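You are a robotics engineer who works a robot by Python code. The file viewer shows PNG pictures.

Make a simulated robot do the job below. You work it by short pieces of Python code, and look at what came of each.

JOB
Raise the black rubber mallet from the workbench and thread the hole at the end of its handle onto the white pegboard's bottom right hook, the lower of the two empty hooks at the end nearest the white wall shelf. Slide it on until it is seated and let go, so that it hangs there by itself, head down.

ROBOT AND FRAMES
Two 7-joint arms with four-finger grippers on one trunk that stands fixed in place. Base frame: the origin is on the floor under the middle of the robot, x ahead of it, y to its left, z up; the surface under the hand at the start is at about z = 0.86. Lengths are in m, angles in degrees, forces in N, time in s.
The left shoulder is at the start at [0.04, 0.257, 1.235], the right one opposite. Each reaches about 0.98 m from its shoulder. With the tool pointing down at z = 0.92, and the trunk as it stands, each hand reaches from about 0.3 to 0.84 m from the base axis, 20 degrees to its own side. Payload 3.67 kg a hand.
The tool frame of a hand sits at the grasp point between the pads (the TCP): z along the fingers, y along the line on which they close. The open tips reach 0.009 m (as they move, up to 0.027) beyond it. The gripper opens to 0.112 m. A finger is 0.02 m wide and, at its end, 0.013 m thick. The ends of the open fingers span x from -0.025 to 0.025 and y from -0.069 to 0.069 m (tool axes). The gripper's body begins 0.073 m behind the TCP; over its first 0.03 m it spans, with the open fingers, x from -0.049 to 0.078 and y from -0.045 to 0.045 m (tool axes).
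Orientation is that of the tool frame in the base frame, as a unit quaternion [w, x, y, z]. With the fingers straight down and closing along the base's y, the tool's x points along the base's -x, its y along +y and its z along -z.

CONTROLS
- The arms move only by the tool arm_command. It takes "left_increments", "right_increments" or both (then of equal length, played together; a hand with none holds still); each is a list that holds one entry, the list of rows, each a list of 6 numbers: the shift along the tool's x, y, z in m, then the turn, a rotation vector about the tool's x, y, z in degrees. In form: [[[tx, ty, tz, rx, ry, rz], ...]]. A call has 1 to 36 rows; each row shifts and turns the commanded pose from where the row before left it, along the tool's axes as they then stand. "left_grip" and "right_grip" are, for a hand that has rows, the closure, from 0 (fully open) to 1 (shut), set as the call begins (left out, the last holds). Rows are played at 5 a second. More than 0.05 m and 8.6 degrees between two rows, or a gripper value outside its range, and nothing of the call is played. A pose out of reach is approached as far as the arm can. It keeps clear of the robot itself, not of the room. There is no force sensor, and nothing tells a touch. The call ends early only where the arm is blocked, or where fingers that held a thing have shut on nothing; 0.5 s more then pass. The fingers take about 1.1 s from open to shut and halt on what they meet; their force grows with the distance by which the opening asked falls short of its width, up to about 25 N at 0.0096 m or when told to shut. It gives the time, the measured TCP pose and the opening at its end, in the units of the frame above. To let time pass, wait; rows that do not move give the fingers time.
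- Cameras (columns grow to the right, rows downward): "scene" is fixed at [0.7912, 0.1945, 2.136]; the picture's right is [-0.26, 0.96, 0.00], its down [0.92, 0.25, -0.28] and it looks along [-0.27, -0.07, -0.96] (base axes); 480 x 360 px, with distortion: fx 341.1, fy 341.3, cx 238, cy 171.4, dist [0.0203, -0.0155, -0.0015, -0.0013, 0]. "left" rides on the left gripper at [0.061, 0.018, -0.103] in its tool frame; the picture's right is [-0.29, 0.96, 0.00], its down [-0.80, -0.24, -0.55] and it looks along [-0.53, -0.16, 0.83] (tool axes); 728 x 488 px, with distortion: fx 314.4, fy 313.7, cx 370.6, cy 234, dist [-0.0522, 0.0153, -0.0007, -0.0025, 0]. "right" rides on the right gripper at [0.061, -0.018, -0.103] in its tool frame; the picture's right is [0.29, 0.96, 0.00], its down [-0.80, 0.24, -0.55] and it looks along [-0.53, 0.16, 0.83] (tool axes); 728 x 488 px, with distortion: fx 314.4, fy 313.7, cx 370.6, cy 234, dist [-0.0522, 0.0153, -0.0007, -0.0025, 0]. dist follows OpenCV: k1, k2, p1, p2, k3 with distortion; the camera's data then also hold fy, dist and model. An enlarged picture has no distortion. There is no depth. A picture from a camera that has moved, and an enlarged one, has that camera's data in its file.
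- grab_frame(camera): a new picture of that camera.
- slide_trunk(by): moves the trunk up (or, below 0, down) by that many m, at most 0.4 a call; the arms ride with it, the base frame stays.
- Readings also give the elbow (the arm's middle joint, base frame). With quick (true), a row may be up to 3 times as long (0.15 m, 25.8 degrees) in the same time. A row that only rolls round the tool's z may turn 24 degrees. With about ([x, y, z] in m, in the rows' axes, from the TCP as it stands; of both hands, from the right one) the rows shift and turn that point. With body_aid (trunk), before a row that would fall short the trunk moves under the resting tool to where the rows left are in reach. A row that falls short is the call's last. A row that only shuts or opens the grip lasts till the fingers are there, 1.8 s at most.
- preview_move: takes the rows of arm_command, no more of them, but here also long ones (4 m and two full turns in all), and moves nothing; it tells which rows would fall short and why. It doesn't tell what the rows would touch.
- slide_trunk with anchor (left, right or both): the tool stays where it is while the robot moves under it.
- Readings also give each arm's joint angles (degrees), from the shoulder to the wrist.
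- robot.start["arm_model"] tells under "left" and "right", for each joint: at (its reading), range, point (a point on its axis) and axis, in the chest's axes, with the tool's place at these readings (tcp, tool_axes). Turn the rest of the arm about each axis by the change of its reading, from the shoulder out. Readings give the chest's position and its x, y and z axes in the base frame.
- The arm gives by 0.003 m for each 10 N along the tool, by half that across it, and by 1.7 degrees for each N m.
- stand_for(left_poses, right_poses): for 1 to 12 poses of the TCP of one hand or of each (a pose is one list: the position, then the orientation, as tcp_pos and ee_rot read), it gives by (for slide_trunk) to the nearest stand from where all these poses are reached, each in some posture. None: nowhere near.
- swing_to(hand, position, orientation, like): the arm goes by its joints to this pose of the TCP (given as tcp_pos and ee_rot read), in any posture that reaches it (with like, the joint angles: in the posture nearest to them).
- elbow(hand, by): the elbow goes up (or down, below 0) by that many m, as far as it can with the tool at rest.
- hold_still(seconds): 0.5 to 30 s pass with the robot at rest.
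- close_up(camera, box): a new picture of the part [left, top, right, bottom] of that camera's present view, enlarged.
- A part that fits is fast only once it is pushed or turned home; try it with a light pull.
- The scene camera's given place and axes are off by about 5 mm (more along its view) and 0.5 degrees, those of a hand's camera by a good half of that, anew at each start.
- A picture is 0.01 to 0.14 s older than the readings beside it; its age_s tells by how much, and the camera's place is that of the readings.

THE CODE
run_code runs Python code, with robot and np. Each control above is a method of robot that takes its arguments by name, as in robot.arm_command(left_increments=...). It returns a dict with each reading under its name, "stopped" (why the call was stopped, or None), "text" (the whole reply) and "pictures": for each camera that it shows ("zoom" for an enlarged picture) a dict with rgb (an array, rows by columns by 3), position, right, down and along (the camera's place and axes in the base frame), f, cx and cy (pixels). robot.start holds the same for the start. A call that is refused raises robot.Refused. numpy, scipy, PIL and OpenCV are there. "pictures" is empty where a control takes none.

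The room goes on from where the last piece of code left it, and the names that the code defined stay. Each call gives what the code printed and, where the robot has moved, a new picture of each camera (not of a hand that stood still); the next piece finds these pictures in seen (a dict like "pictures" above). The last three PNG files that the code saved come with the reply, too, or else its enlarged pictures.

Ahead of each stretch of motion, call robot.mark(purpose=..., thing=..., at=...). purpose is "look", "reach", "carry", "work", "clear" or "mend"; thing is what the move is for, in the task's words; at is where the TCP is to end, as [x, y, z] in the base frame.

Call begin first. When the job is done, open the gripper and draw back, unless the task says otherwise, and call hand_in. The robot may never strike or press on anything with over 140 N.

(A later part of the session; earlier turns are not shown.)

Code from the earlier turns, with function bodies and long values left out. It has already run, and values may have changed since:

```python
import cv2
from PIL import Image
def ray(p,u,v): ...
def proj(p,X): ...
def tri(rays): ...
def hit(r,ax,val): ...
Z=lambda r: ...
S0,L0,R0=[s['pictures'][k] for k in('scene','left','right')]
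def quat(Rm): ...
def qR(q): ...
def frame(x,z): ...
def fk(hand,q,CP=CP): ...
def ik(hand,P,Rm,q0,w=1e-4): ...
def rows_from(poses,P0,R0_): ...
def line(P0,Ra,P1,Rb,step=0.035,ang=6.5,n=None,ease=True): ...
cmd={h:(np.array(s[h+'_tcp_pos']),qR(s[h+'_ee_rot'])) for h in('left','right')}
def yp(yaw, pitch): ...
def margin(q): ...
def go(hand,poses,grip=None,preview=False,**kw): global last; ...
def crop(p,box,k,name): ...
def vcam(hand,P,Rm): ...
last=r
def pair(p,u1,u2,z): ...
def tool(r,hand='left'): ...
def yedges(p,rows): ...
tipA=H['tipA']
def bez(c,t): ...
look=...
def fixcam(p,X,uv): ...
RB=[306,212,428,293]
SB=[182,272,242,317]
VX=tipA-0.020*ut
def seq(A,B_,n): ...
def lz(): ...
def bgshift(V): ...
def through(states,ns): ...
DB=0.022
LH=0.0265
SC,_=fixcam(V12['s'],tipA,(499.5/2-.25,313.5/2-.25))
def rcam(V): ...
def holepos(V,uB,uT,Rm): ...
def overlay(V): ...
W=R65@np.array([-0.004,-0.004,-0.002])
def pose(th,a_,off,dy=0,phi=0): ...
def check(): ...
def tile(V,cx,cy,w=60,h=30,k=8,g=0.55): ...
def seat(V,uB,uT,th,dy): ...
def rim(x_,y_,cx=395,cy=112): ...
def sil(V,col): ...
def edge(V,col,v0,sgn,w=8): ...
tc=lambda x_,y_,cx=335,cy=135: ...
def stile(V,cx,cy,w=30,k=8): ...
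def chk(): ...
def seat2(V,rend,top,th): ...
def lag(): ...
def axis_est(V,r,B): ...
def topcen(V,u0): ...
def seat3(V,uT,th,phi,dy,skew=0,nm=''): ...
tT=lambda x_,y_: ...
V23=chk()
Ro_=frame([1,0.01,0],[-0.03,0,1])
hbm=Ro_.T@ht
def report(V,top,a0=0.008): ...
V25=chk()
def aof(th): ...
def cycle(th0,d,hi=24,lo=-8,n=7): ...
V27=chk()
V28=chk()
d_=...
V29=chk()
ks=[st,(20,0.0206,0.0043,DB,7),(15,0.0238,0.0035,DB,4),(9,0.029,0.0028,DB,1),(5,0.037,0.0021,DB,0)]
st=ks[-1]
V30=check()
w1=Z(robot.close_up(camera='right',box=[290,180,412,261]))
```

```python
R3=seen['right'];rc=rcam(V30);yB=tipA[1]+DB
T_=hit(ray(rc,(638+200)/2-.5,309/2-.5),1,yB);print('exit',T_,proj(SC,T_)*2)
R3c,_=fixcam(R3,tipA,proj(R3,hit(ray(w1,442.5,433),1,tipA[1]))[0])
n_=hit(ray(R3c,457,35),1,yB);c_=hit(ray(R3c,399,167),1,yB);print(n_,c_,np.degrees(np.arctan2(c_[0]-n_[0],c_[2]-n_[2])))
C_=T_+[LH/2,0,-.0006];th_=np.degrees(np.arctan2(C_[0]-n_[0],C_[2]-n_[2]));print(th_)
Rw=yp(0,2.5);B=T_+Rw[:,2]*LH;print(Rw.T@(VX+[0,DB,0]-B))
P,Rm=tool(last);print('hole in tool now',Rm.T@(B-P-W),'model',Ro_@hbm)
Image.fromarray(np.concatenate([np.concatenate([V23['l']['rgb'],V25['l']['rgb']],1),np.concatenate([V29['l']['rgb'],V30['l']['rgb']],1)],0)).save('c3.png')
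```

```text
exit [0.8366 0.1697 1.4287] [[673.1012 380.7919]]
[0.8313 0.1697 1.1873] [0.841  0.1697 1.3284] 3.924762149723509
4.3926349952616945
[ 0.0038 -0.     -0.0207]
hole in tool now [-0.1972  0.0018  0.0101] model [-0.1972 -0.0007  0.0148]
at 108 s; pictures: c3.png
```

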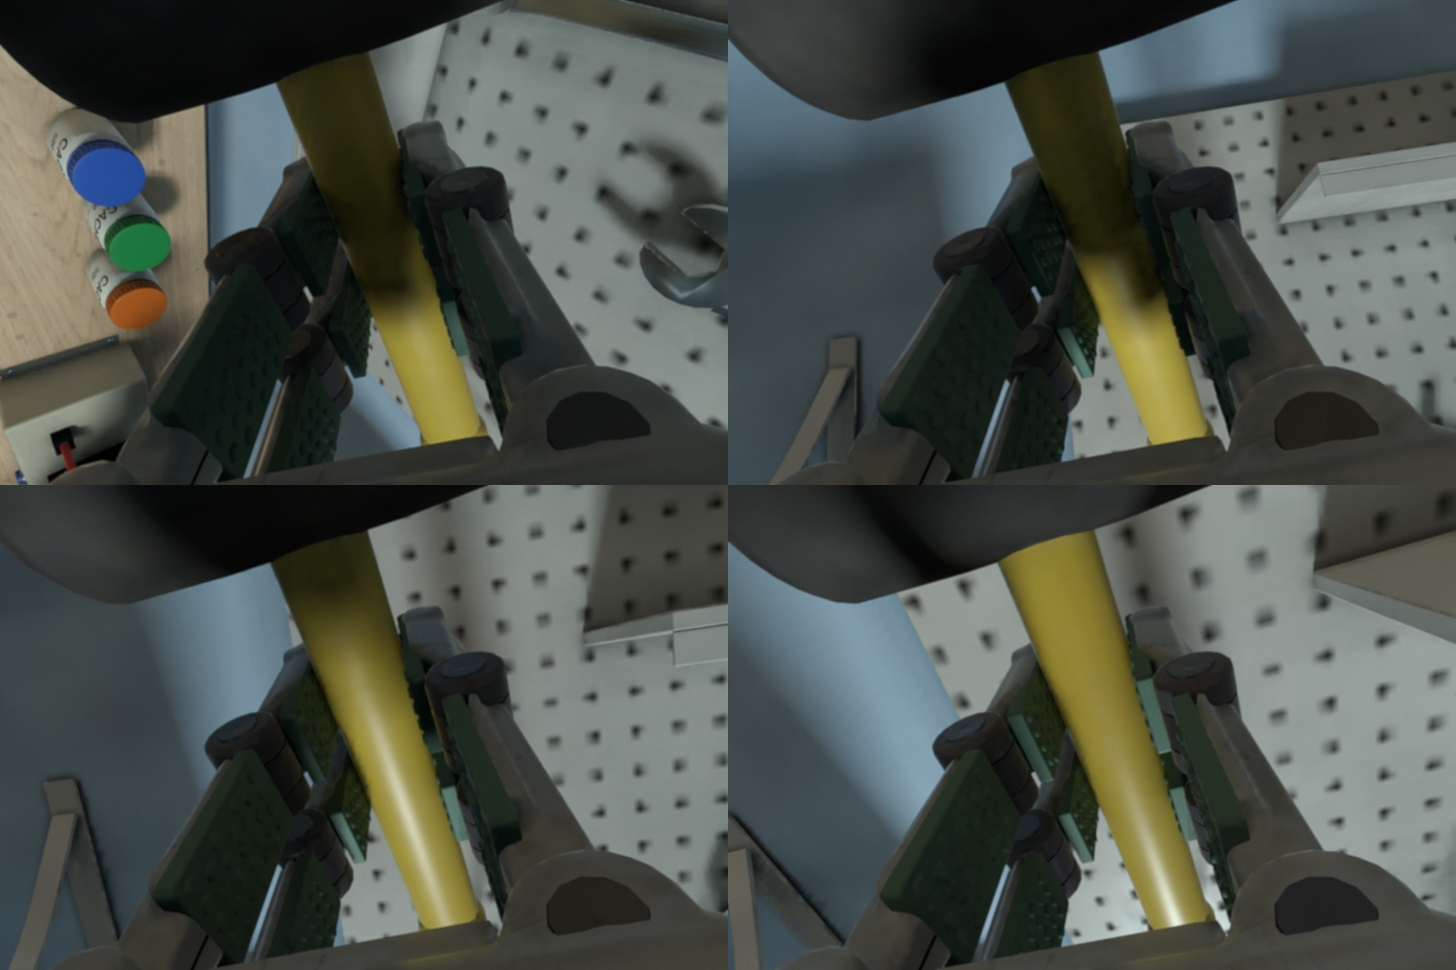

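```python
Ro_=frame([1,0.0,0],[-0.04,0,1]);hbm=Ro_.T@np.array([-0.1972,0.001,0.0101])
s0=(9,0.022,0.003,DB,0)
ks=[s0,(8.5,0.026,0.0013,DB,7),(7,0.029,0.0011,DB,0)]
ps=line(*cmd['left'],*pose(*s0),n=4)+through(ks,[4,4])
robot.mark(purpose='mend',thing="mallet along the bottom right hook",at=ps[-1][0].tolist())
r=go('left',ps);st=ks[-1];lag()
V31=check()
```

```text
stopped None P [0.826  0.1711 1.2262] err [-0.0005 -0.0016  0.0004] rot err [-0.1484 -0.5305 -0.1747] w 0.0224 q [97.2, 40.8, -95.6, 92.3, 15.2, -51.7, 84.9] chest [0.0059, -0.0005, 1.2339]
lag mm (tool) [-0.4 -1.6 -0.6]
pred [455.3 120.2] pred [619.1 266.5] pred [597.6 668.2] pred [656.2 448.2] bg [ 1.5  -3.75]
at 111 s; pictures: scene, right, left, zr.png, zs.png
```

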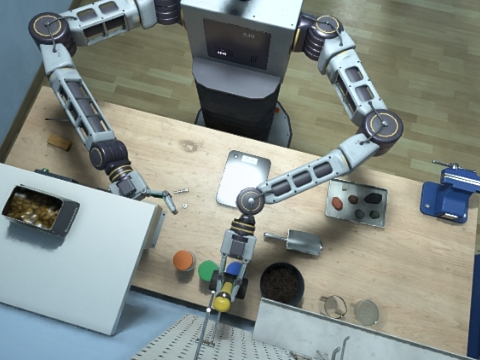

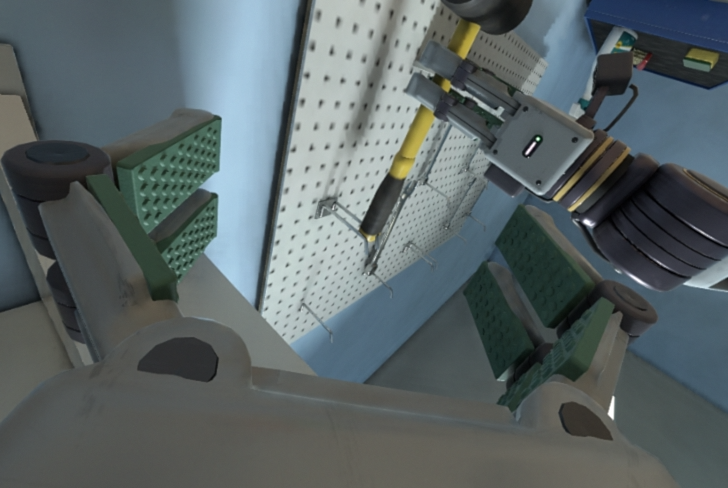

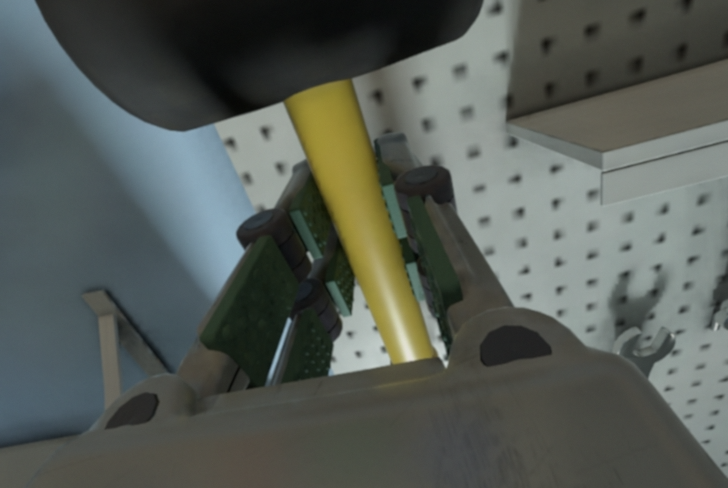

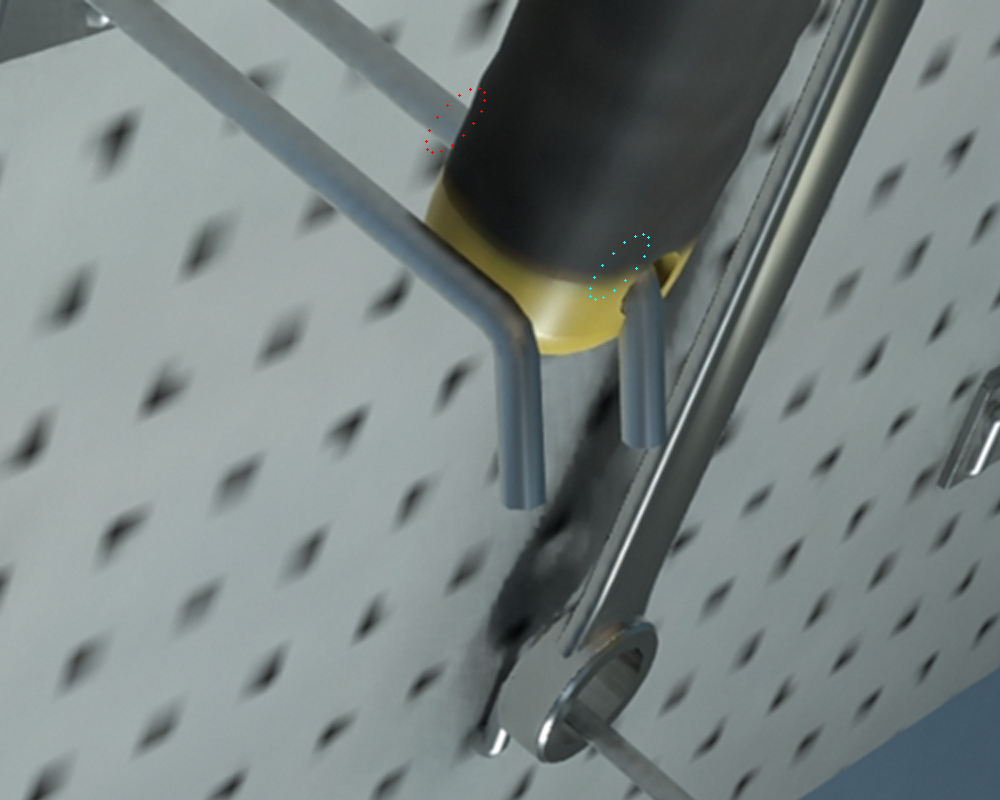

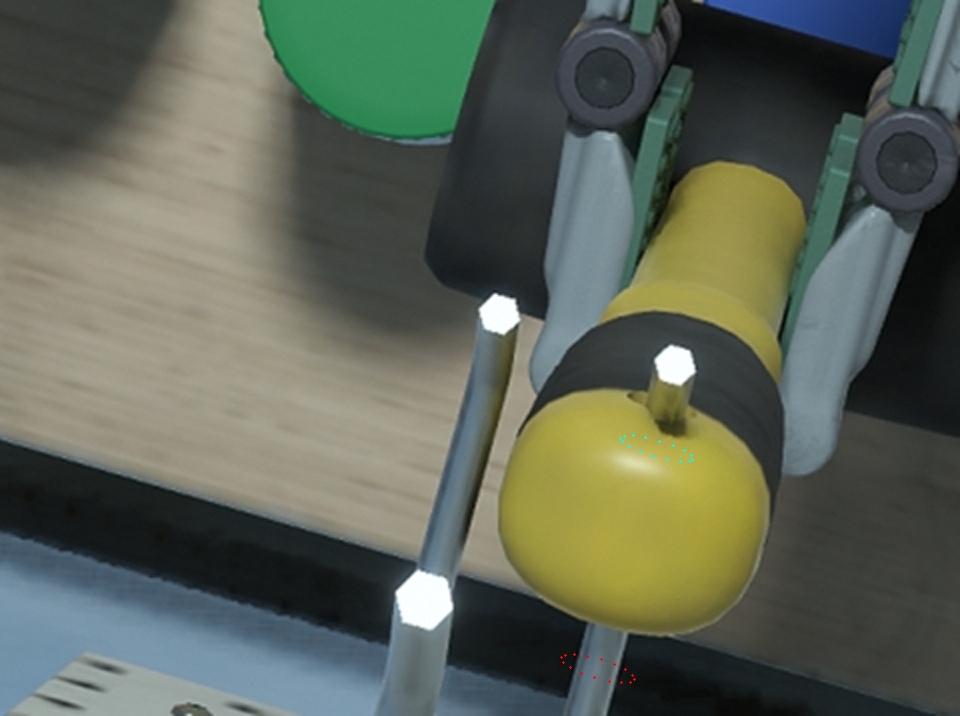

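```python
def exitpos(V,uR,uS):
    return tri([ray(rcam(V),(uR[0]+200)/2-.5,uR[1]/2-.5),ray(SC,uS[0]/2-.5,uS[1]/2-.5)])
T_,e=exitpos(V31,(656,284),(664,407));Rw=yp(0,5.5);B=T_+Rw[:,2]*LH;print(e,Rw.T@(VX+[0,DB,0]-B))
P,Rm=tool(last);ht=Rm.T@(B-P-W);print('hole in tool now',ht,'model',Ro_@hbm)
Ro_=frame([1,0.0,0],[-0.04+(ht[2]-0.0101)/0.2,0,1]);hbm=Ro_.T@ht
def onwire(a_,th=5,dz=0.,dy=0.): return (th,a_,(a_-LH/2)*np.tan(np.radians(th-3))+dz,DB+dy,0)
s0=onwire(0.0245,5.5,0.0003);s1=onwire(0.033,5.5,0.0003)
ps=line(*cmd['left'],*pose(*s0),n=2,ease=False)+seq(s0,s1,4)
robot.mark(purpose='work',thing="mallet along the bottom right hook",at=ps[-1][0].tolist())
r=go('left',ps);st=s1;lag()
V32=check()
```

```text
[0.00020630111061080208, 0.0002063011106107399] [-0.0006  0.0004 -0.0242]
hole in tool now [-0.1956  0.0017  0.0077] model [-0.1972  0.001   0.0101]
stopped None P [0.8358 0.1706 1.2259] err [-0.0001 -0.0015 -0.001 ] rot err [-0.2365  0.1223 -0.0988] w 0.0224 q [97.7, 39.6, -96.5, 90.1, 15.4, -50.5, 85.2] chest [0.0069, -0.0003, 1.2344]
lag mm (tool) [ 1.  -1.5  0.1]
pred [423.1 107. ] pred [587.8 247.8] pred [588.2 703.2] pred [647.3 481.4] bg [-1.25 -2.75]
at 113 s; pictures: scene, left, zr.png, zs.png
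```

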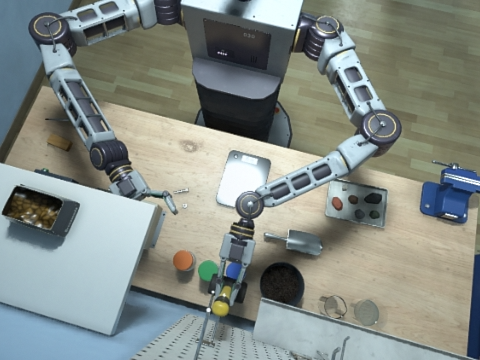

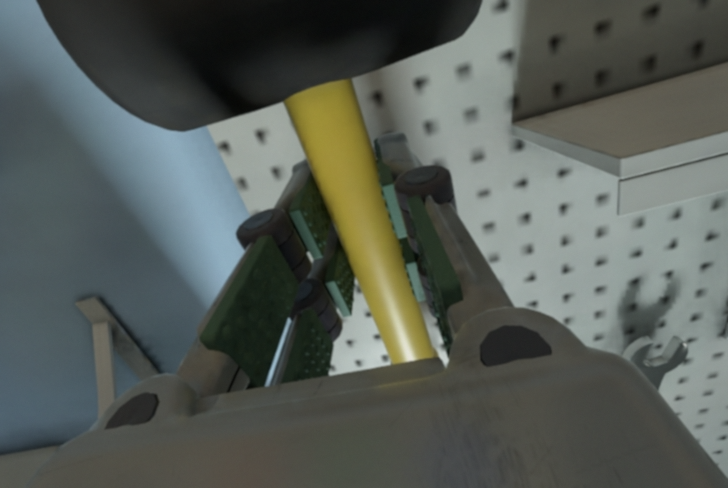

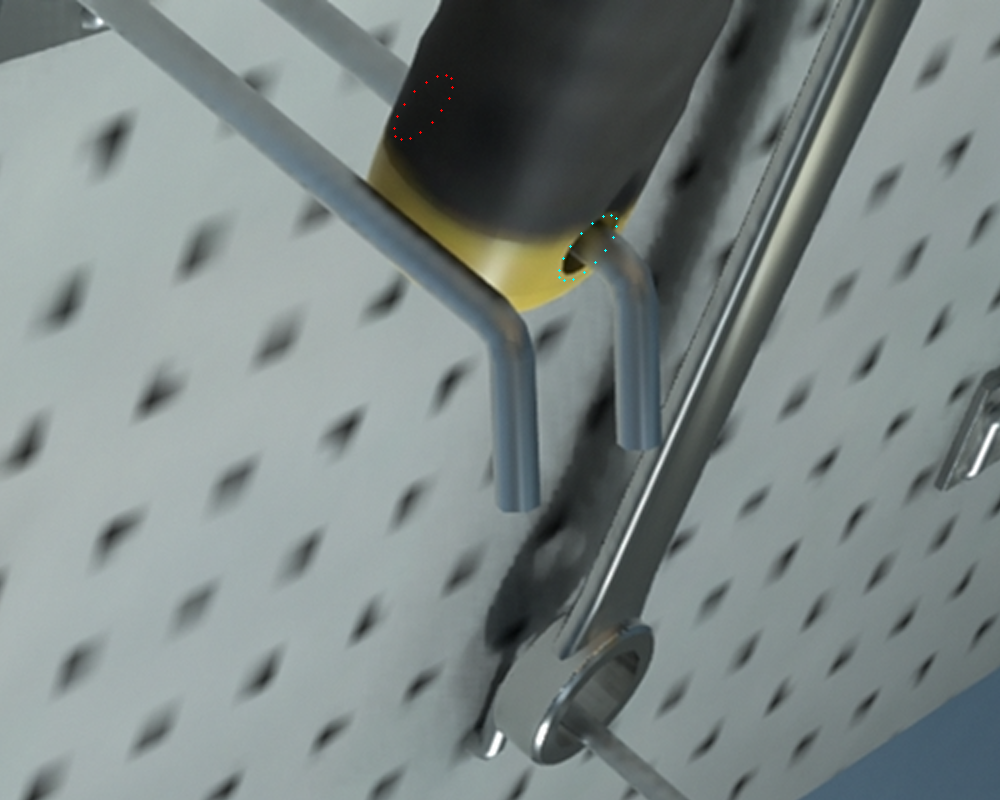

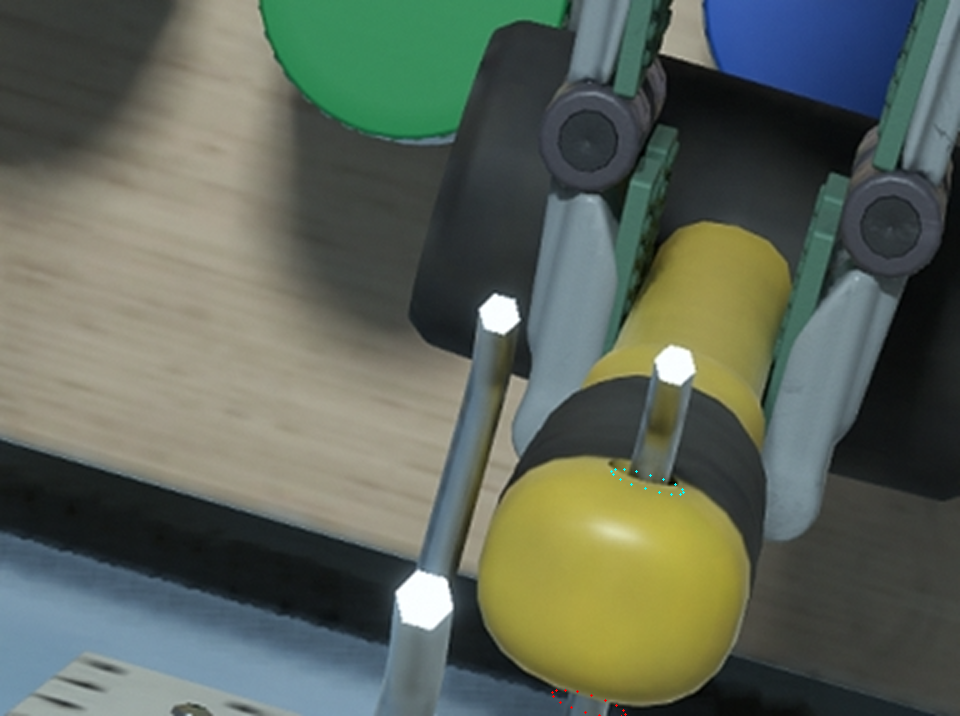

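```python
s1=onwire(0.062,4,0.0004,0.0005)
robot.mark(purpose='work',thing="mallet along the bottom right hook",at=pose(*s1)[0].tolist())
r=go('left',line(*cmd['left'],*pose(*s1),n=8));st=s1;lag()
def check2():
    zr=Z(robot.close_up(camera='right',box=[290,180,412,261]));zs=Z(robot.close_up(camera='scene',box=[178,300,250,354]))
    rc=dict(zr);V=look(RB,SB);rc0=rcam(V)
    for k in('position','right','down','along'): rc[k]=rc0[k]
    rc['cx']=zr['cx']+rc0['cx']-V['r']['cx'];rc['cy']=zr['cy']+rc0['cy']-V['r']['cy']
    sc=dict(zs);sc['position']=SC['position']
    P,Rm=cmd['left'];P=P+W;Rm=Rm@Ro_;th=np.linspace(0,2*np.pi,16,endpoint=False);circ=np.stack([np.cos(th),np.sin(th),0*th],1)*0.0046
    for cm,nm in((rc,'zr.png'),(sc,'zs.png')):
        im=cv2.resize(cm['rgb'],None,fx=2,fy=2,interpolation=cv2.INTER_CUBIC)
        for u in proj(cm,P+(hbm-[0,0,LH]+circ)@Rm.T): cv2.circle(im,(int(round(u[0]*2+.5)),int(round(u[1]*2+.5))),1,(0,255,255),-1)
        print(proj(cm,P+Rm@(hbm-[0,0,LH]))*2+.5);Image.fromarray(im[:,:1200]).save(nm)
    return rc,sc
rc,sc=check2()
```

```text
stopped None P [0.8717 0.172  1.2233] err [ 0.0018 -0.0006 -0.0016] rot err [0.1519 0.7274 0.1716] w 0.0224 q [95.9, 36.0, -95.5, 82.1, 13.8, -45.8, 84.6] chest [0.0074, -0.0006, 1.2344]
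lag mm (tool) [ 1.4 -0.6  2. ]
[[802.4861 486.5234]]
[[541.1656 236.3451]]
at 115 s; pictures: scene, left, zr.png, zs.png
```

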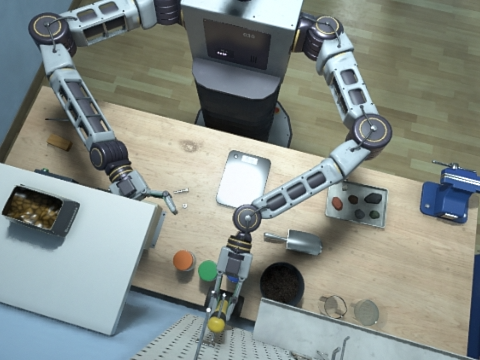

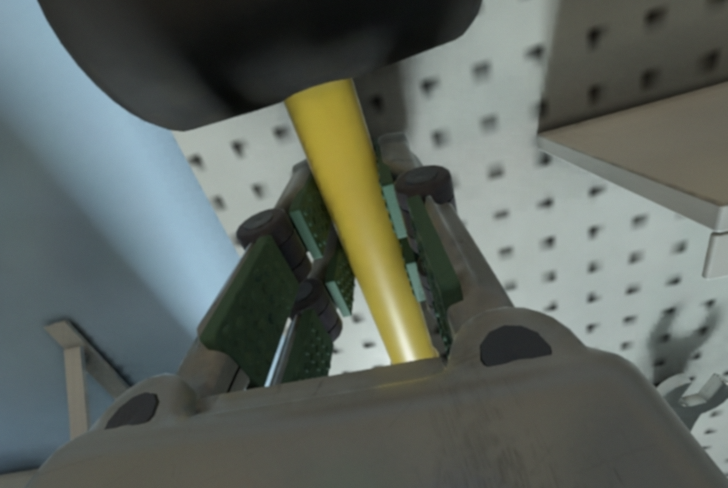

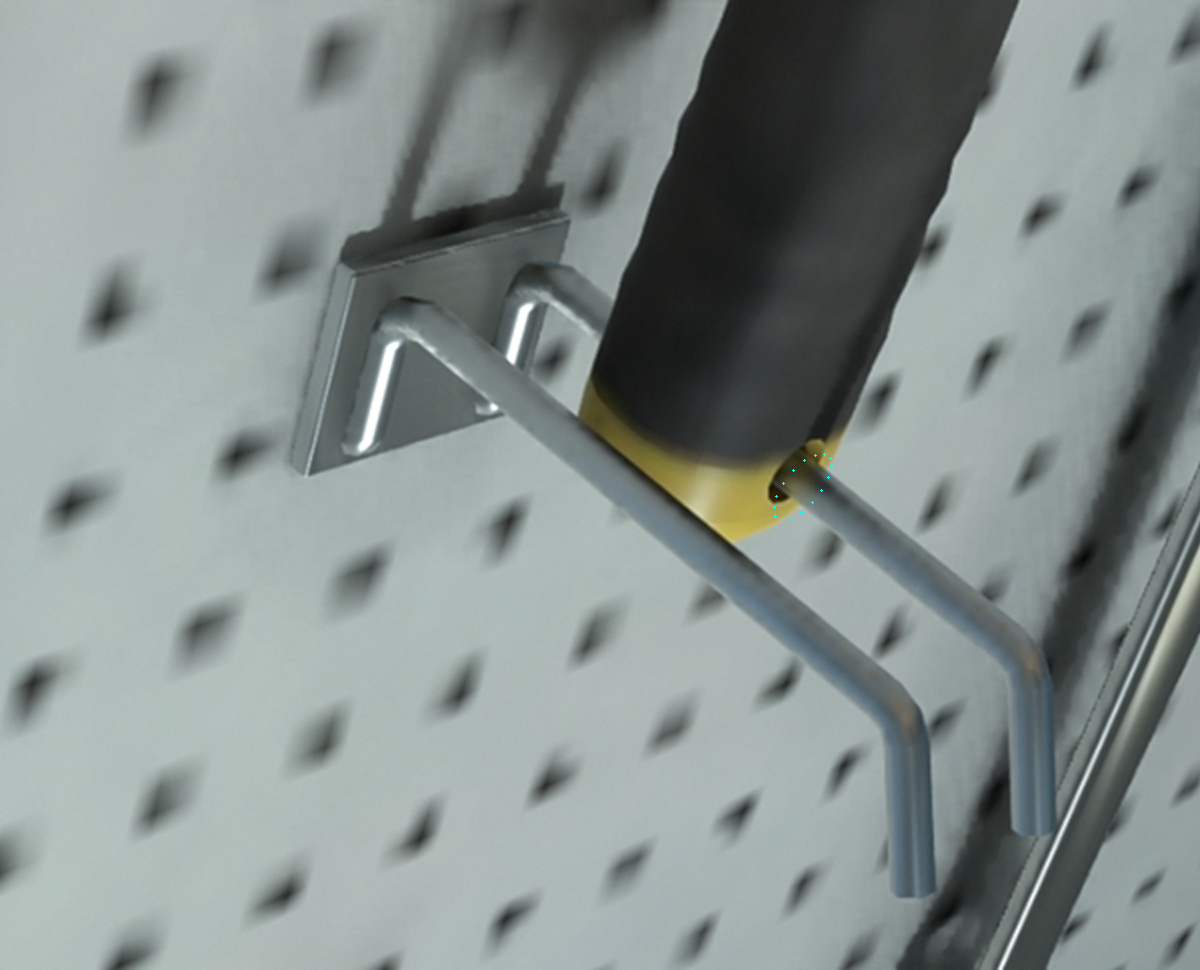

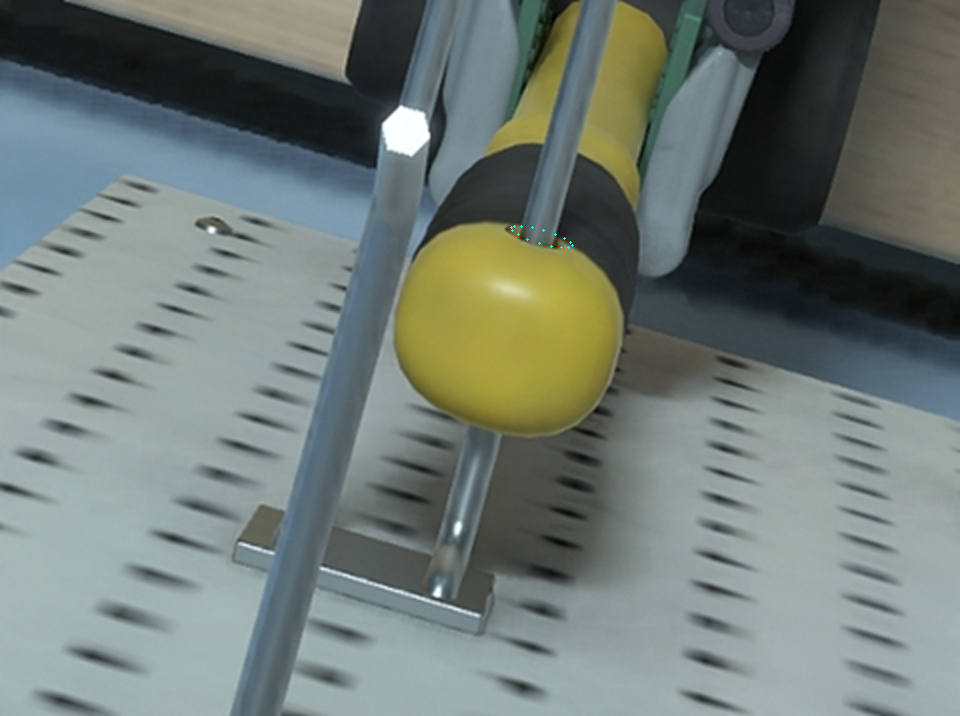

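```python
hx=hit(ray(sc,760/2,222/2),2,1.148);bx=hit(ray(sc,123/2,176/2),2,1.117);print('head front',hx,'board',bx,'tips',hit(ray(sc,660/2,277/2),2,1.245))
s1=onwire(0.0772,3.3,0.0006,0.0006);s2=onwire(0.0778,3.3,-0.0010,0.0006)
print('head advance',(pose(*s2)[0]-cmd['left'][0]))
if bx[0]-hx[0]>0.018:
    robot.mark(purpose='work',thing="mallet seated on the bottom right hook",at=pose(*s2)[0].tolist())
    r=go('left',line(*cmd['left'],*pose(*s1),n=6)+seq(s1,s2,2));st=s2;lag()
    rc,sc=check2()
```

```text
head front [0.8984 0.2068 1.148 ] board [0.9285 0.0771 1.117 ] tips [0.9012 0.1896 1.245 ]
head advance [ 0.0181  0.0001 -0.0024]
stopped None P [0.8893 0.1729 1.2213] err [ 0.0013  0.0002 -0.0012] rot err [ 0.0853  0.0475 -0.0765] w 0.0224 q [95.7, 33.7, -96.2, 77.5, 12.1, -43.3, 86.4] chest [0.0078, -0.0001, 1.2342]
lag mm (tool) [1.  0.2 1.5]
[[710.6161 398.2313]]
[[512.4532 347.2284]]
at 117 s; pictures: scene, left, zr.png, zs.png
```

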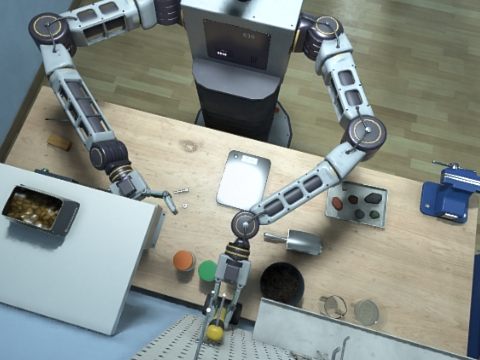

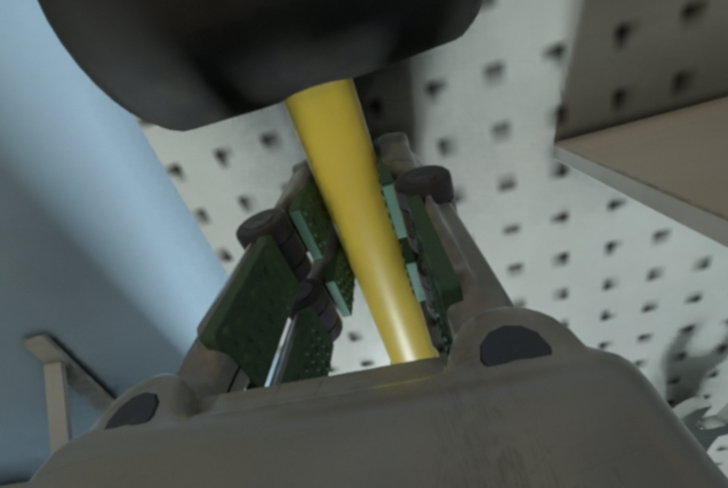

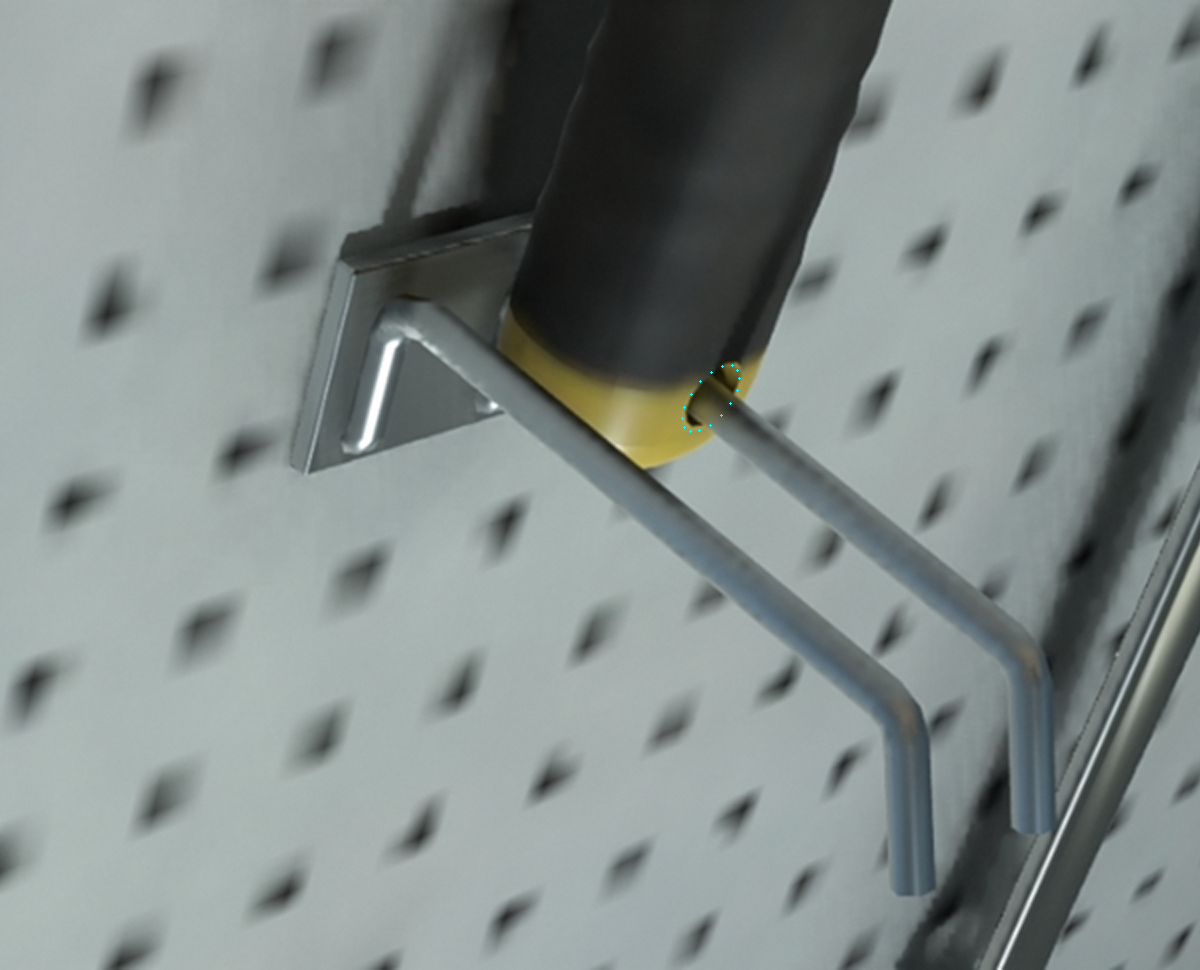

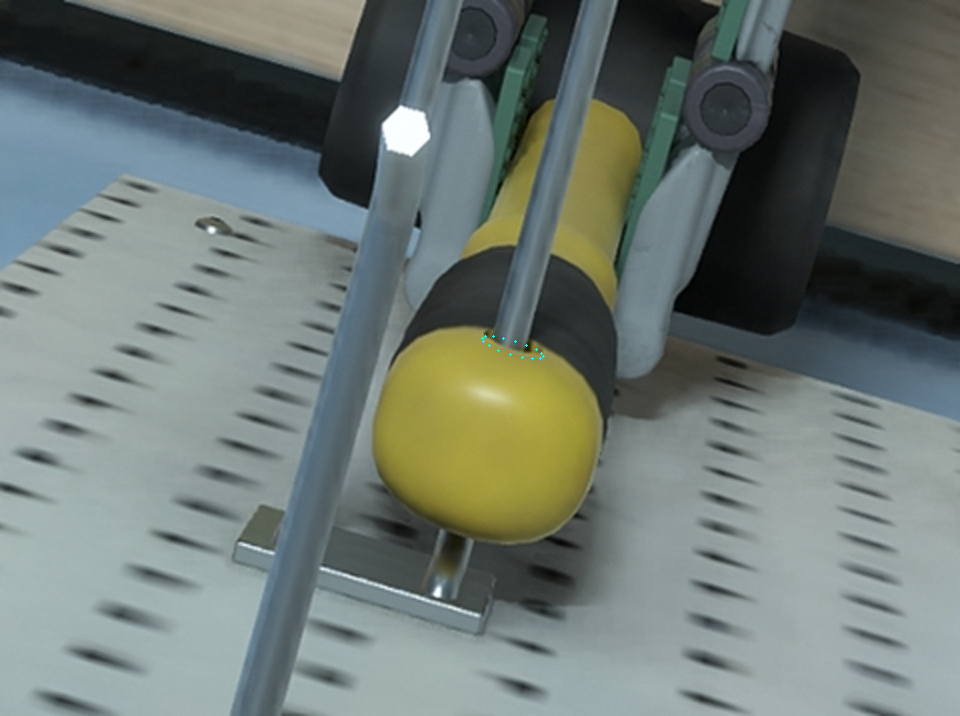

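```python
Pc,Rc=cmd['left'];Pe=Pc+np.array([-0.19,0.015,0.01])
robot.mark(purpose='clear',thing='black rubber mallet',at=Pe.tolist())
r=go('left',[(Pc,Rc)],grip=0.55)
Pm_=Pc+np.array([-0.095,0,0.005])
r=go('left',line(Pc,Rc,Pm_,Rc,n=5))
r=go('left',line(Pm_,Rc,Pe,Rc,n=5),grip=0.0)
f1=Z(robot.close_up(camera='right',box=[290,180,412,261]));f2=Z(robot.close_up(camera='scene',box=[170,285,270,360]))
```

```text
stopped None P [0.8896 0.1707 1.2208] err [ 0.0016 -0.002  -0.0017] rot err [ 0.1706  0.1239 -0.1528] w 0.0497 q [95.6, 33.6, -96.2, 77.4, 12.1, -43.3, 86.4] chest [0.0056, -0.0001, 1.2323]
stopped None P [0.7948 0.171  1.2268] err [ 0.0018 -0.0017 -0.0007] rot err [ 0.2472  0.0475 -0.0676] w 0.0497 q [97.7, 44.5, -96.8, 99.7, 11.1, -54.5, 88.5] chest [0.006, -0.0007, 1.2346]
stopped None P [0.6987 0.1865 1.2315] err [ 0.0007 -0.0012 -0.001 ] rot err [ 0.4089  0.3711 -0.0587] w 0.1119 q [98.6, 55.8, -95.8, 119.1, 11.4, -62.8, 88.1] chest [0.006, -0.0006, 1.2344]
at 121 s; pictures: scene, left, 231_zoom.png, 232_zoom.png
```

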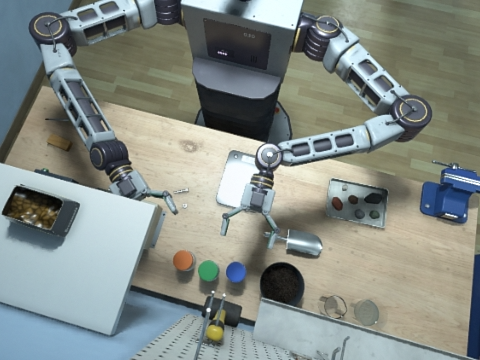

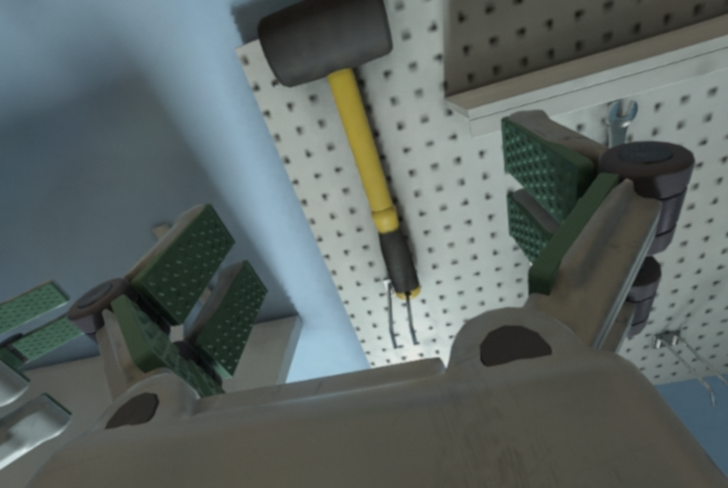

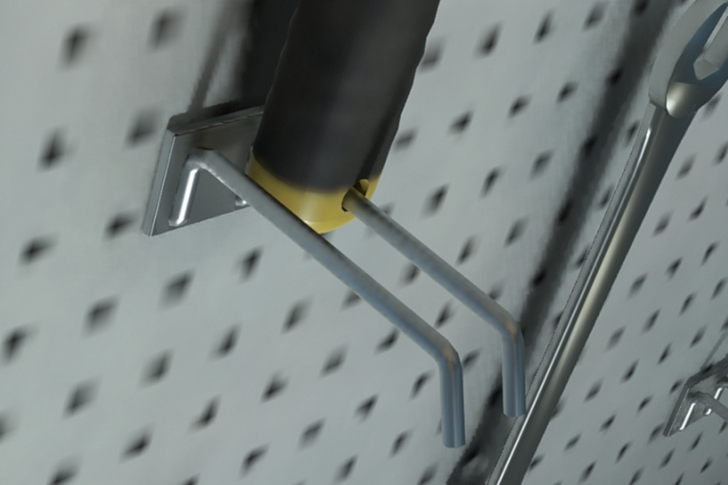

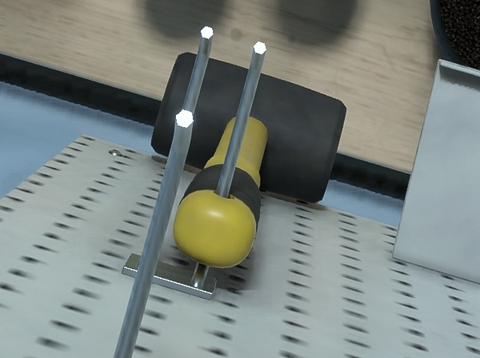

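```python
La=seen['left'];robot.hold_still(seconds=1.5)
Lb=robot.grab_frame(camera='left')['pictures']['left'];Sb=robot.grab_frame(camera='scene')['pictures']['scene']
print(np.abs(La['rgb'][:350,240:430].astype(int)-Lb['rgb'][:350,240:430]).mean())
Image.fromarray(np.concatenate([S0['rgb'],Sb['rgb']],1)).resize((1440,540),Image.BICUBIC).save('c1.png')
Image.fromarray(Lb['rgb'][::-1,::-1]).save('c2.png')
```

```text
19.538546365914787
at 123 s; pictures: scene, c1.png, c2.png
```

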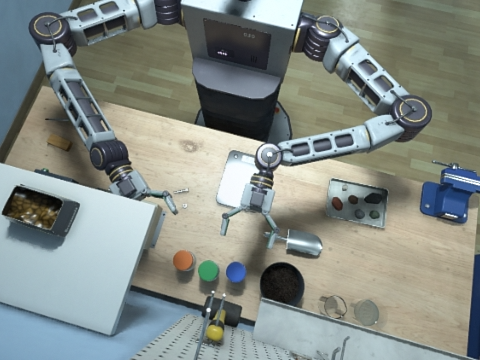

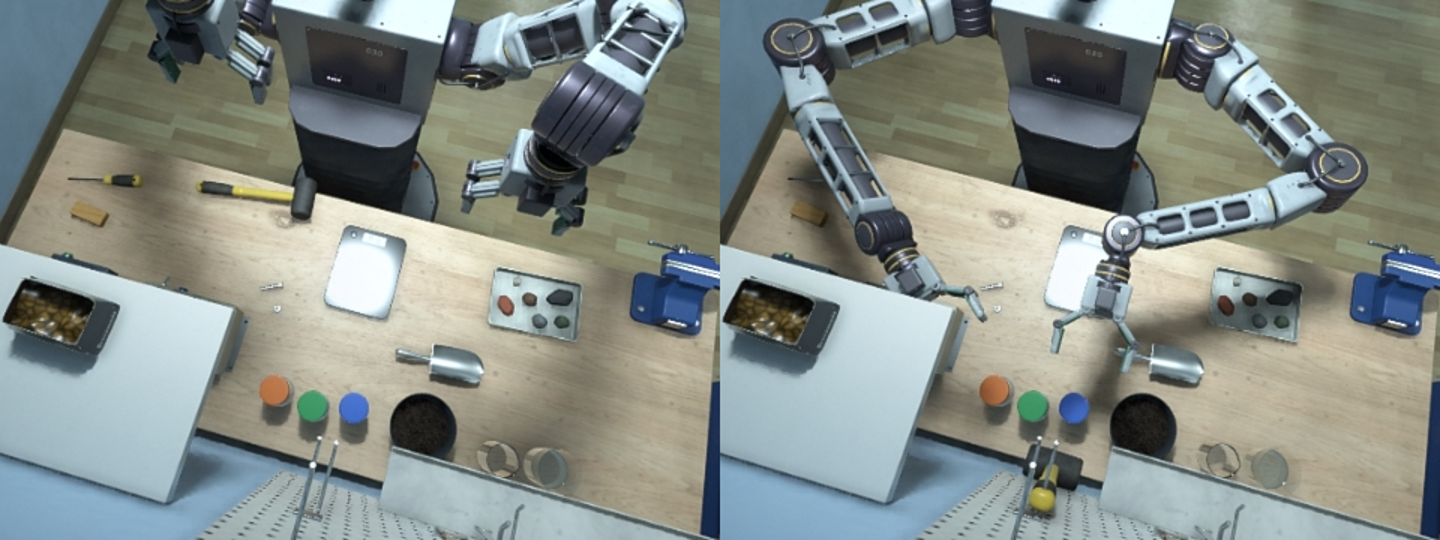

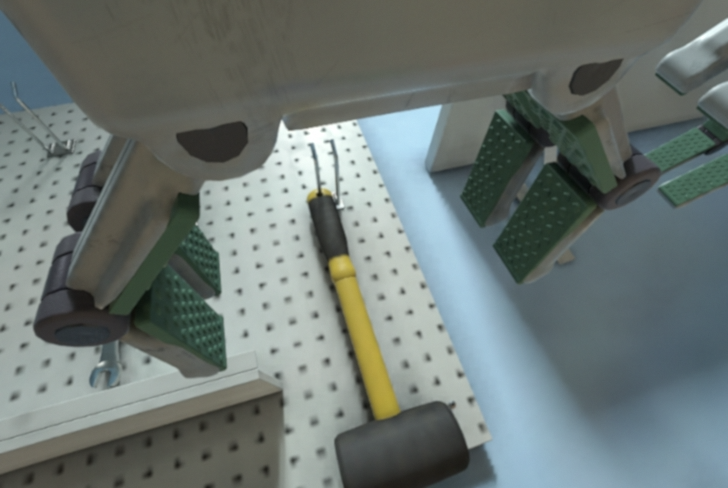

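Request:
hand_in()

```text
Handed in.
```

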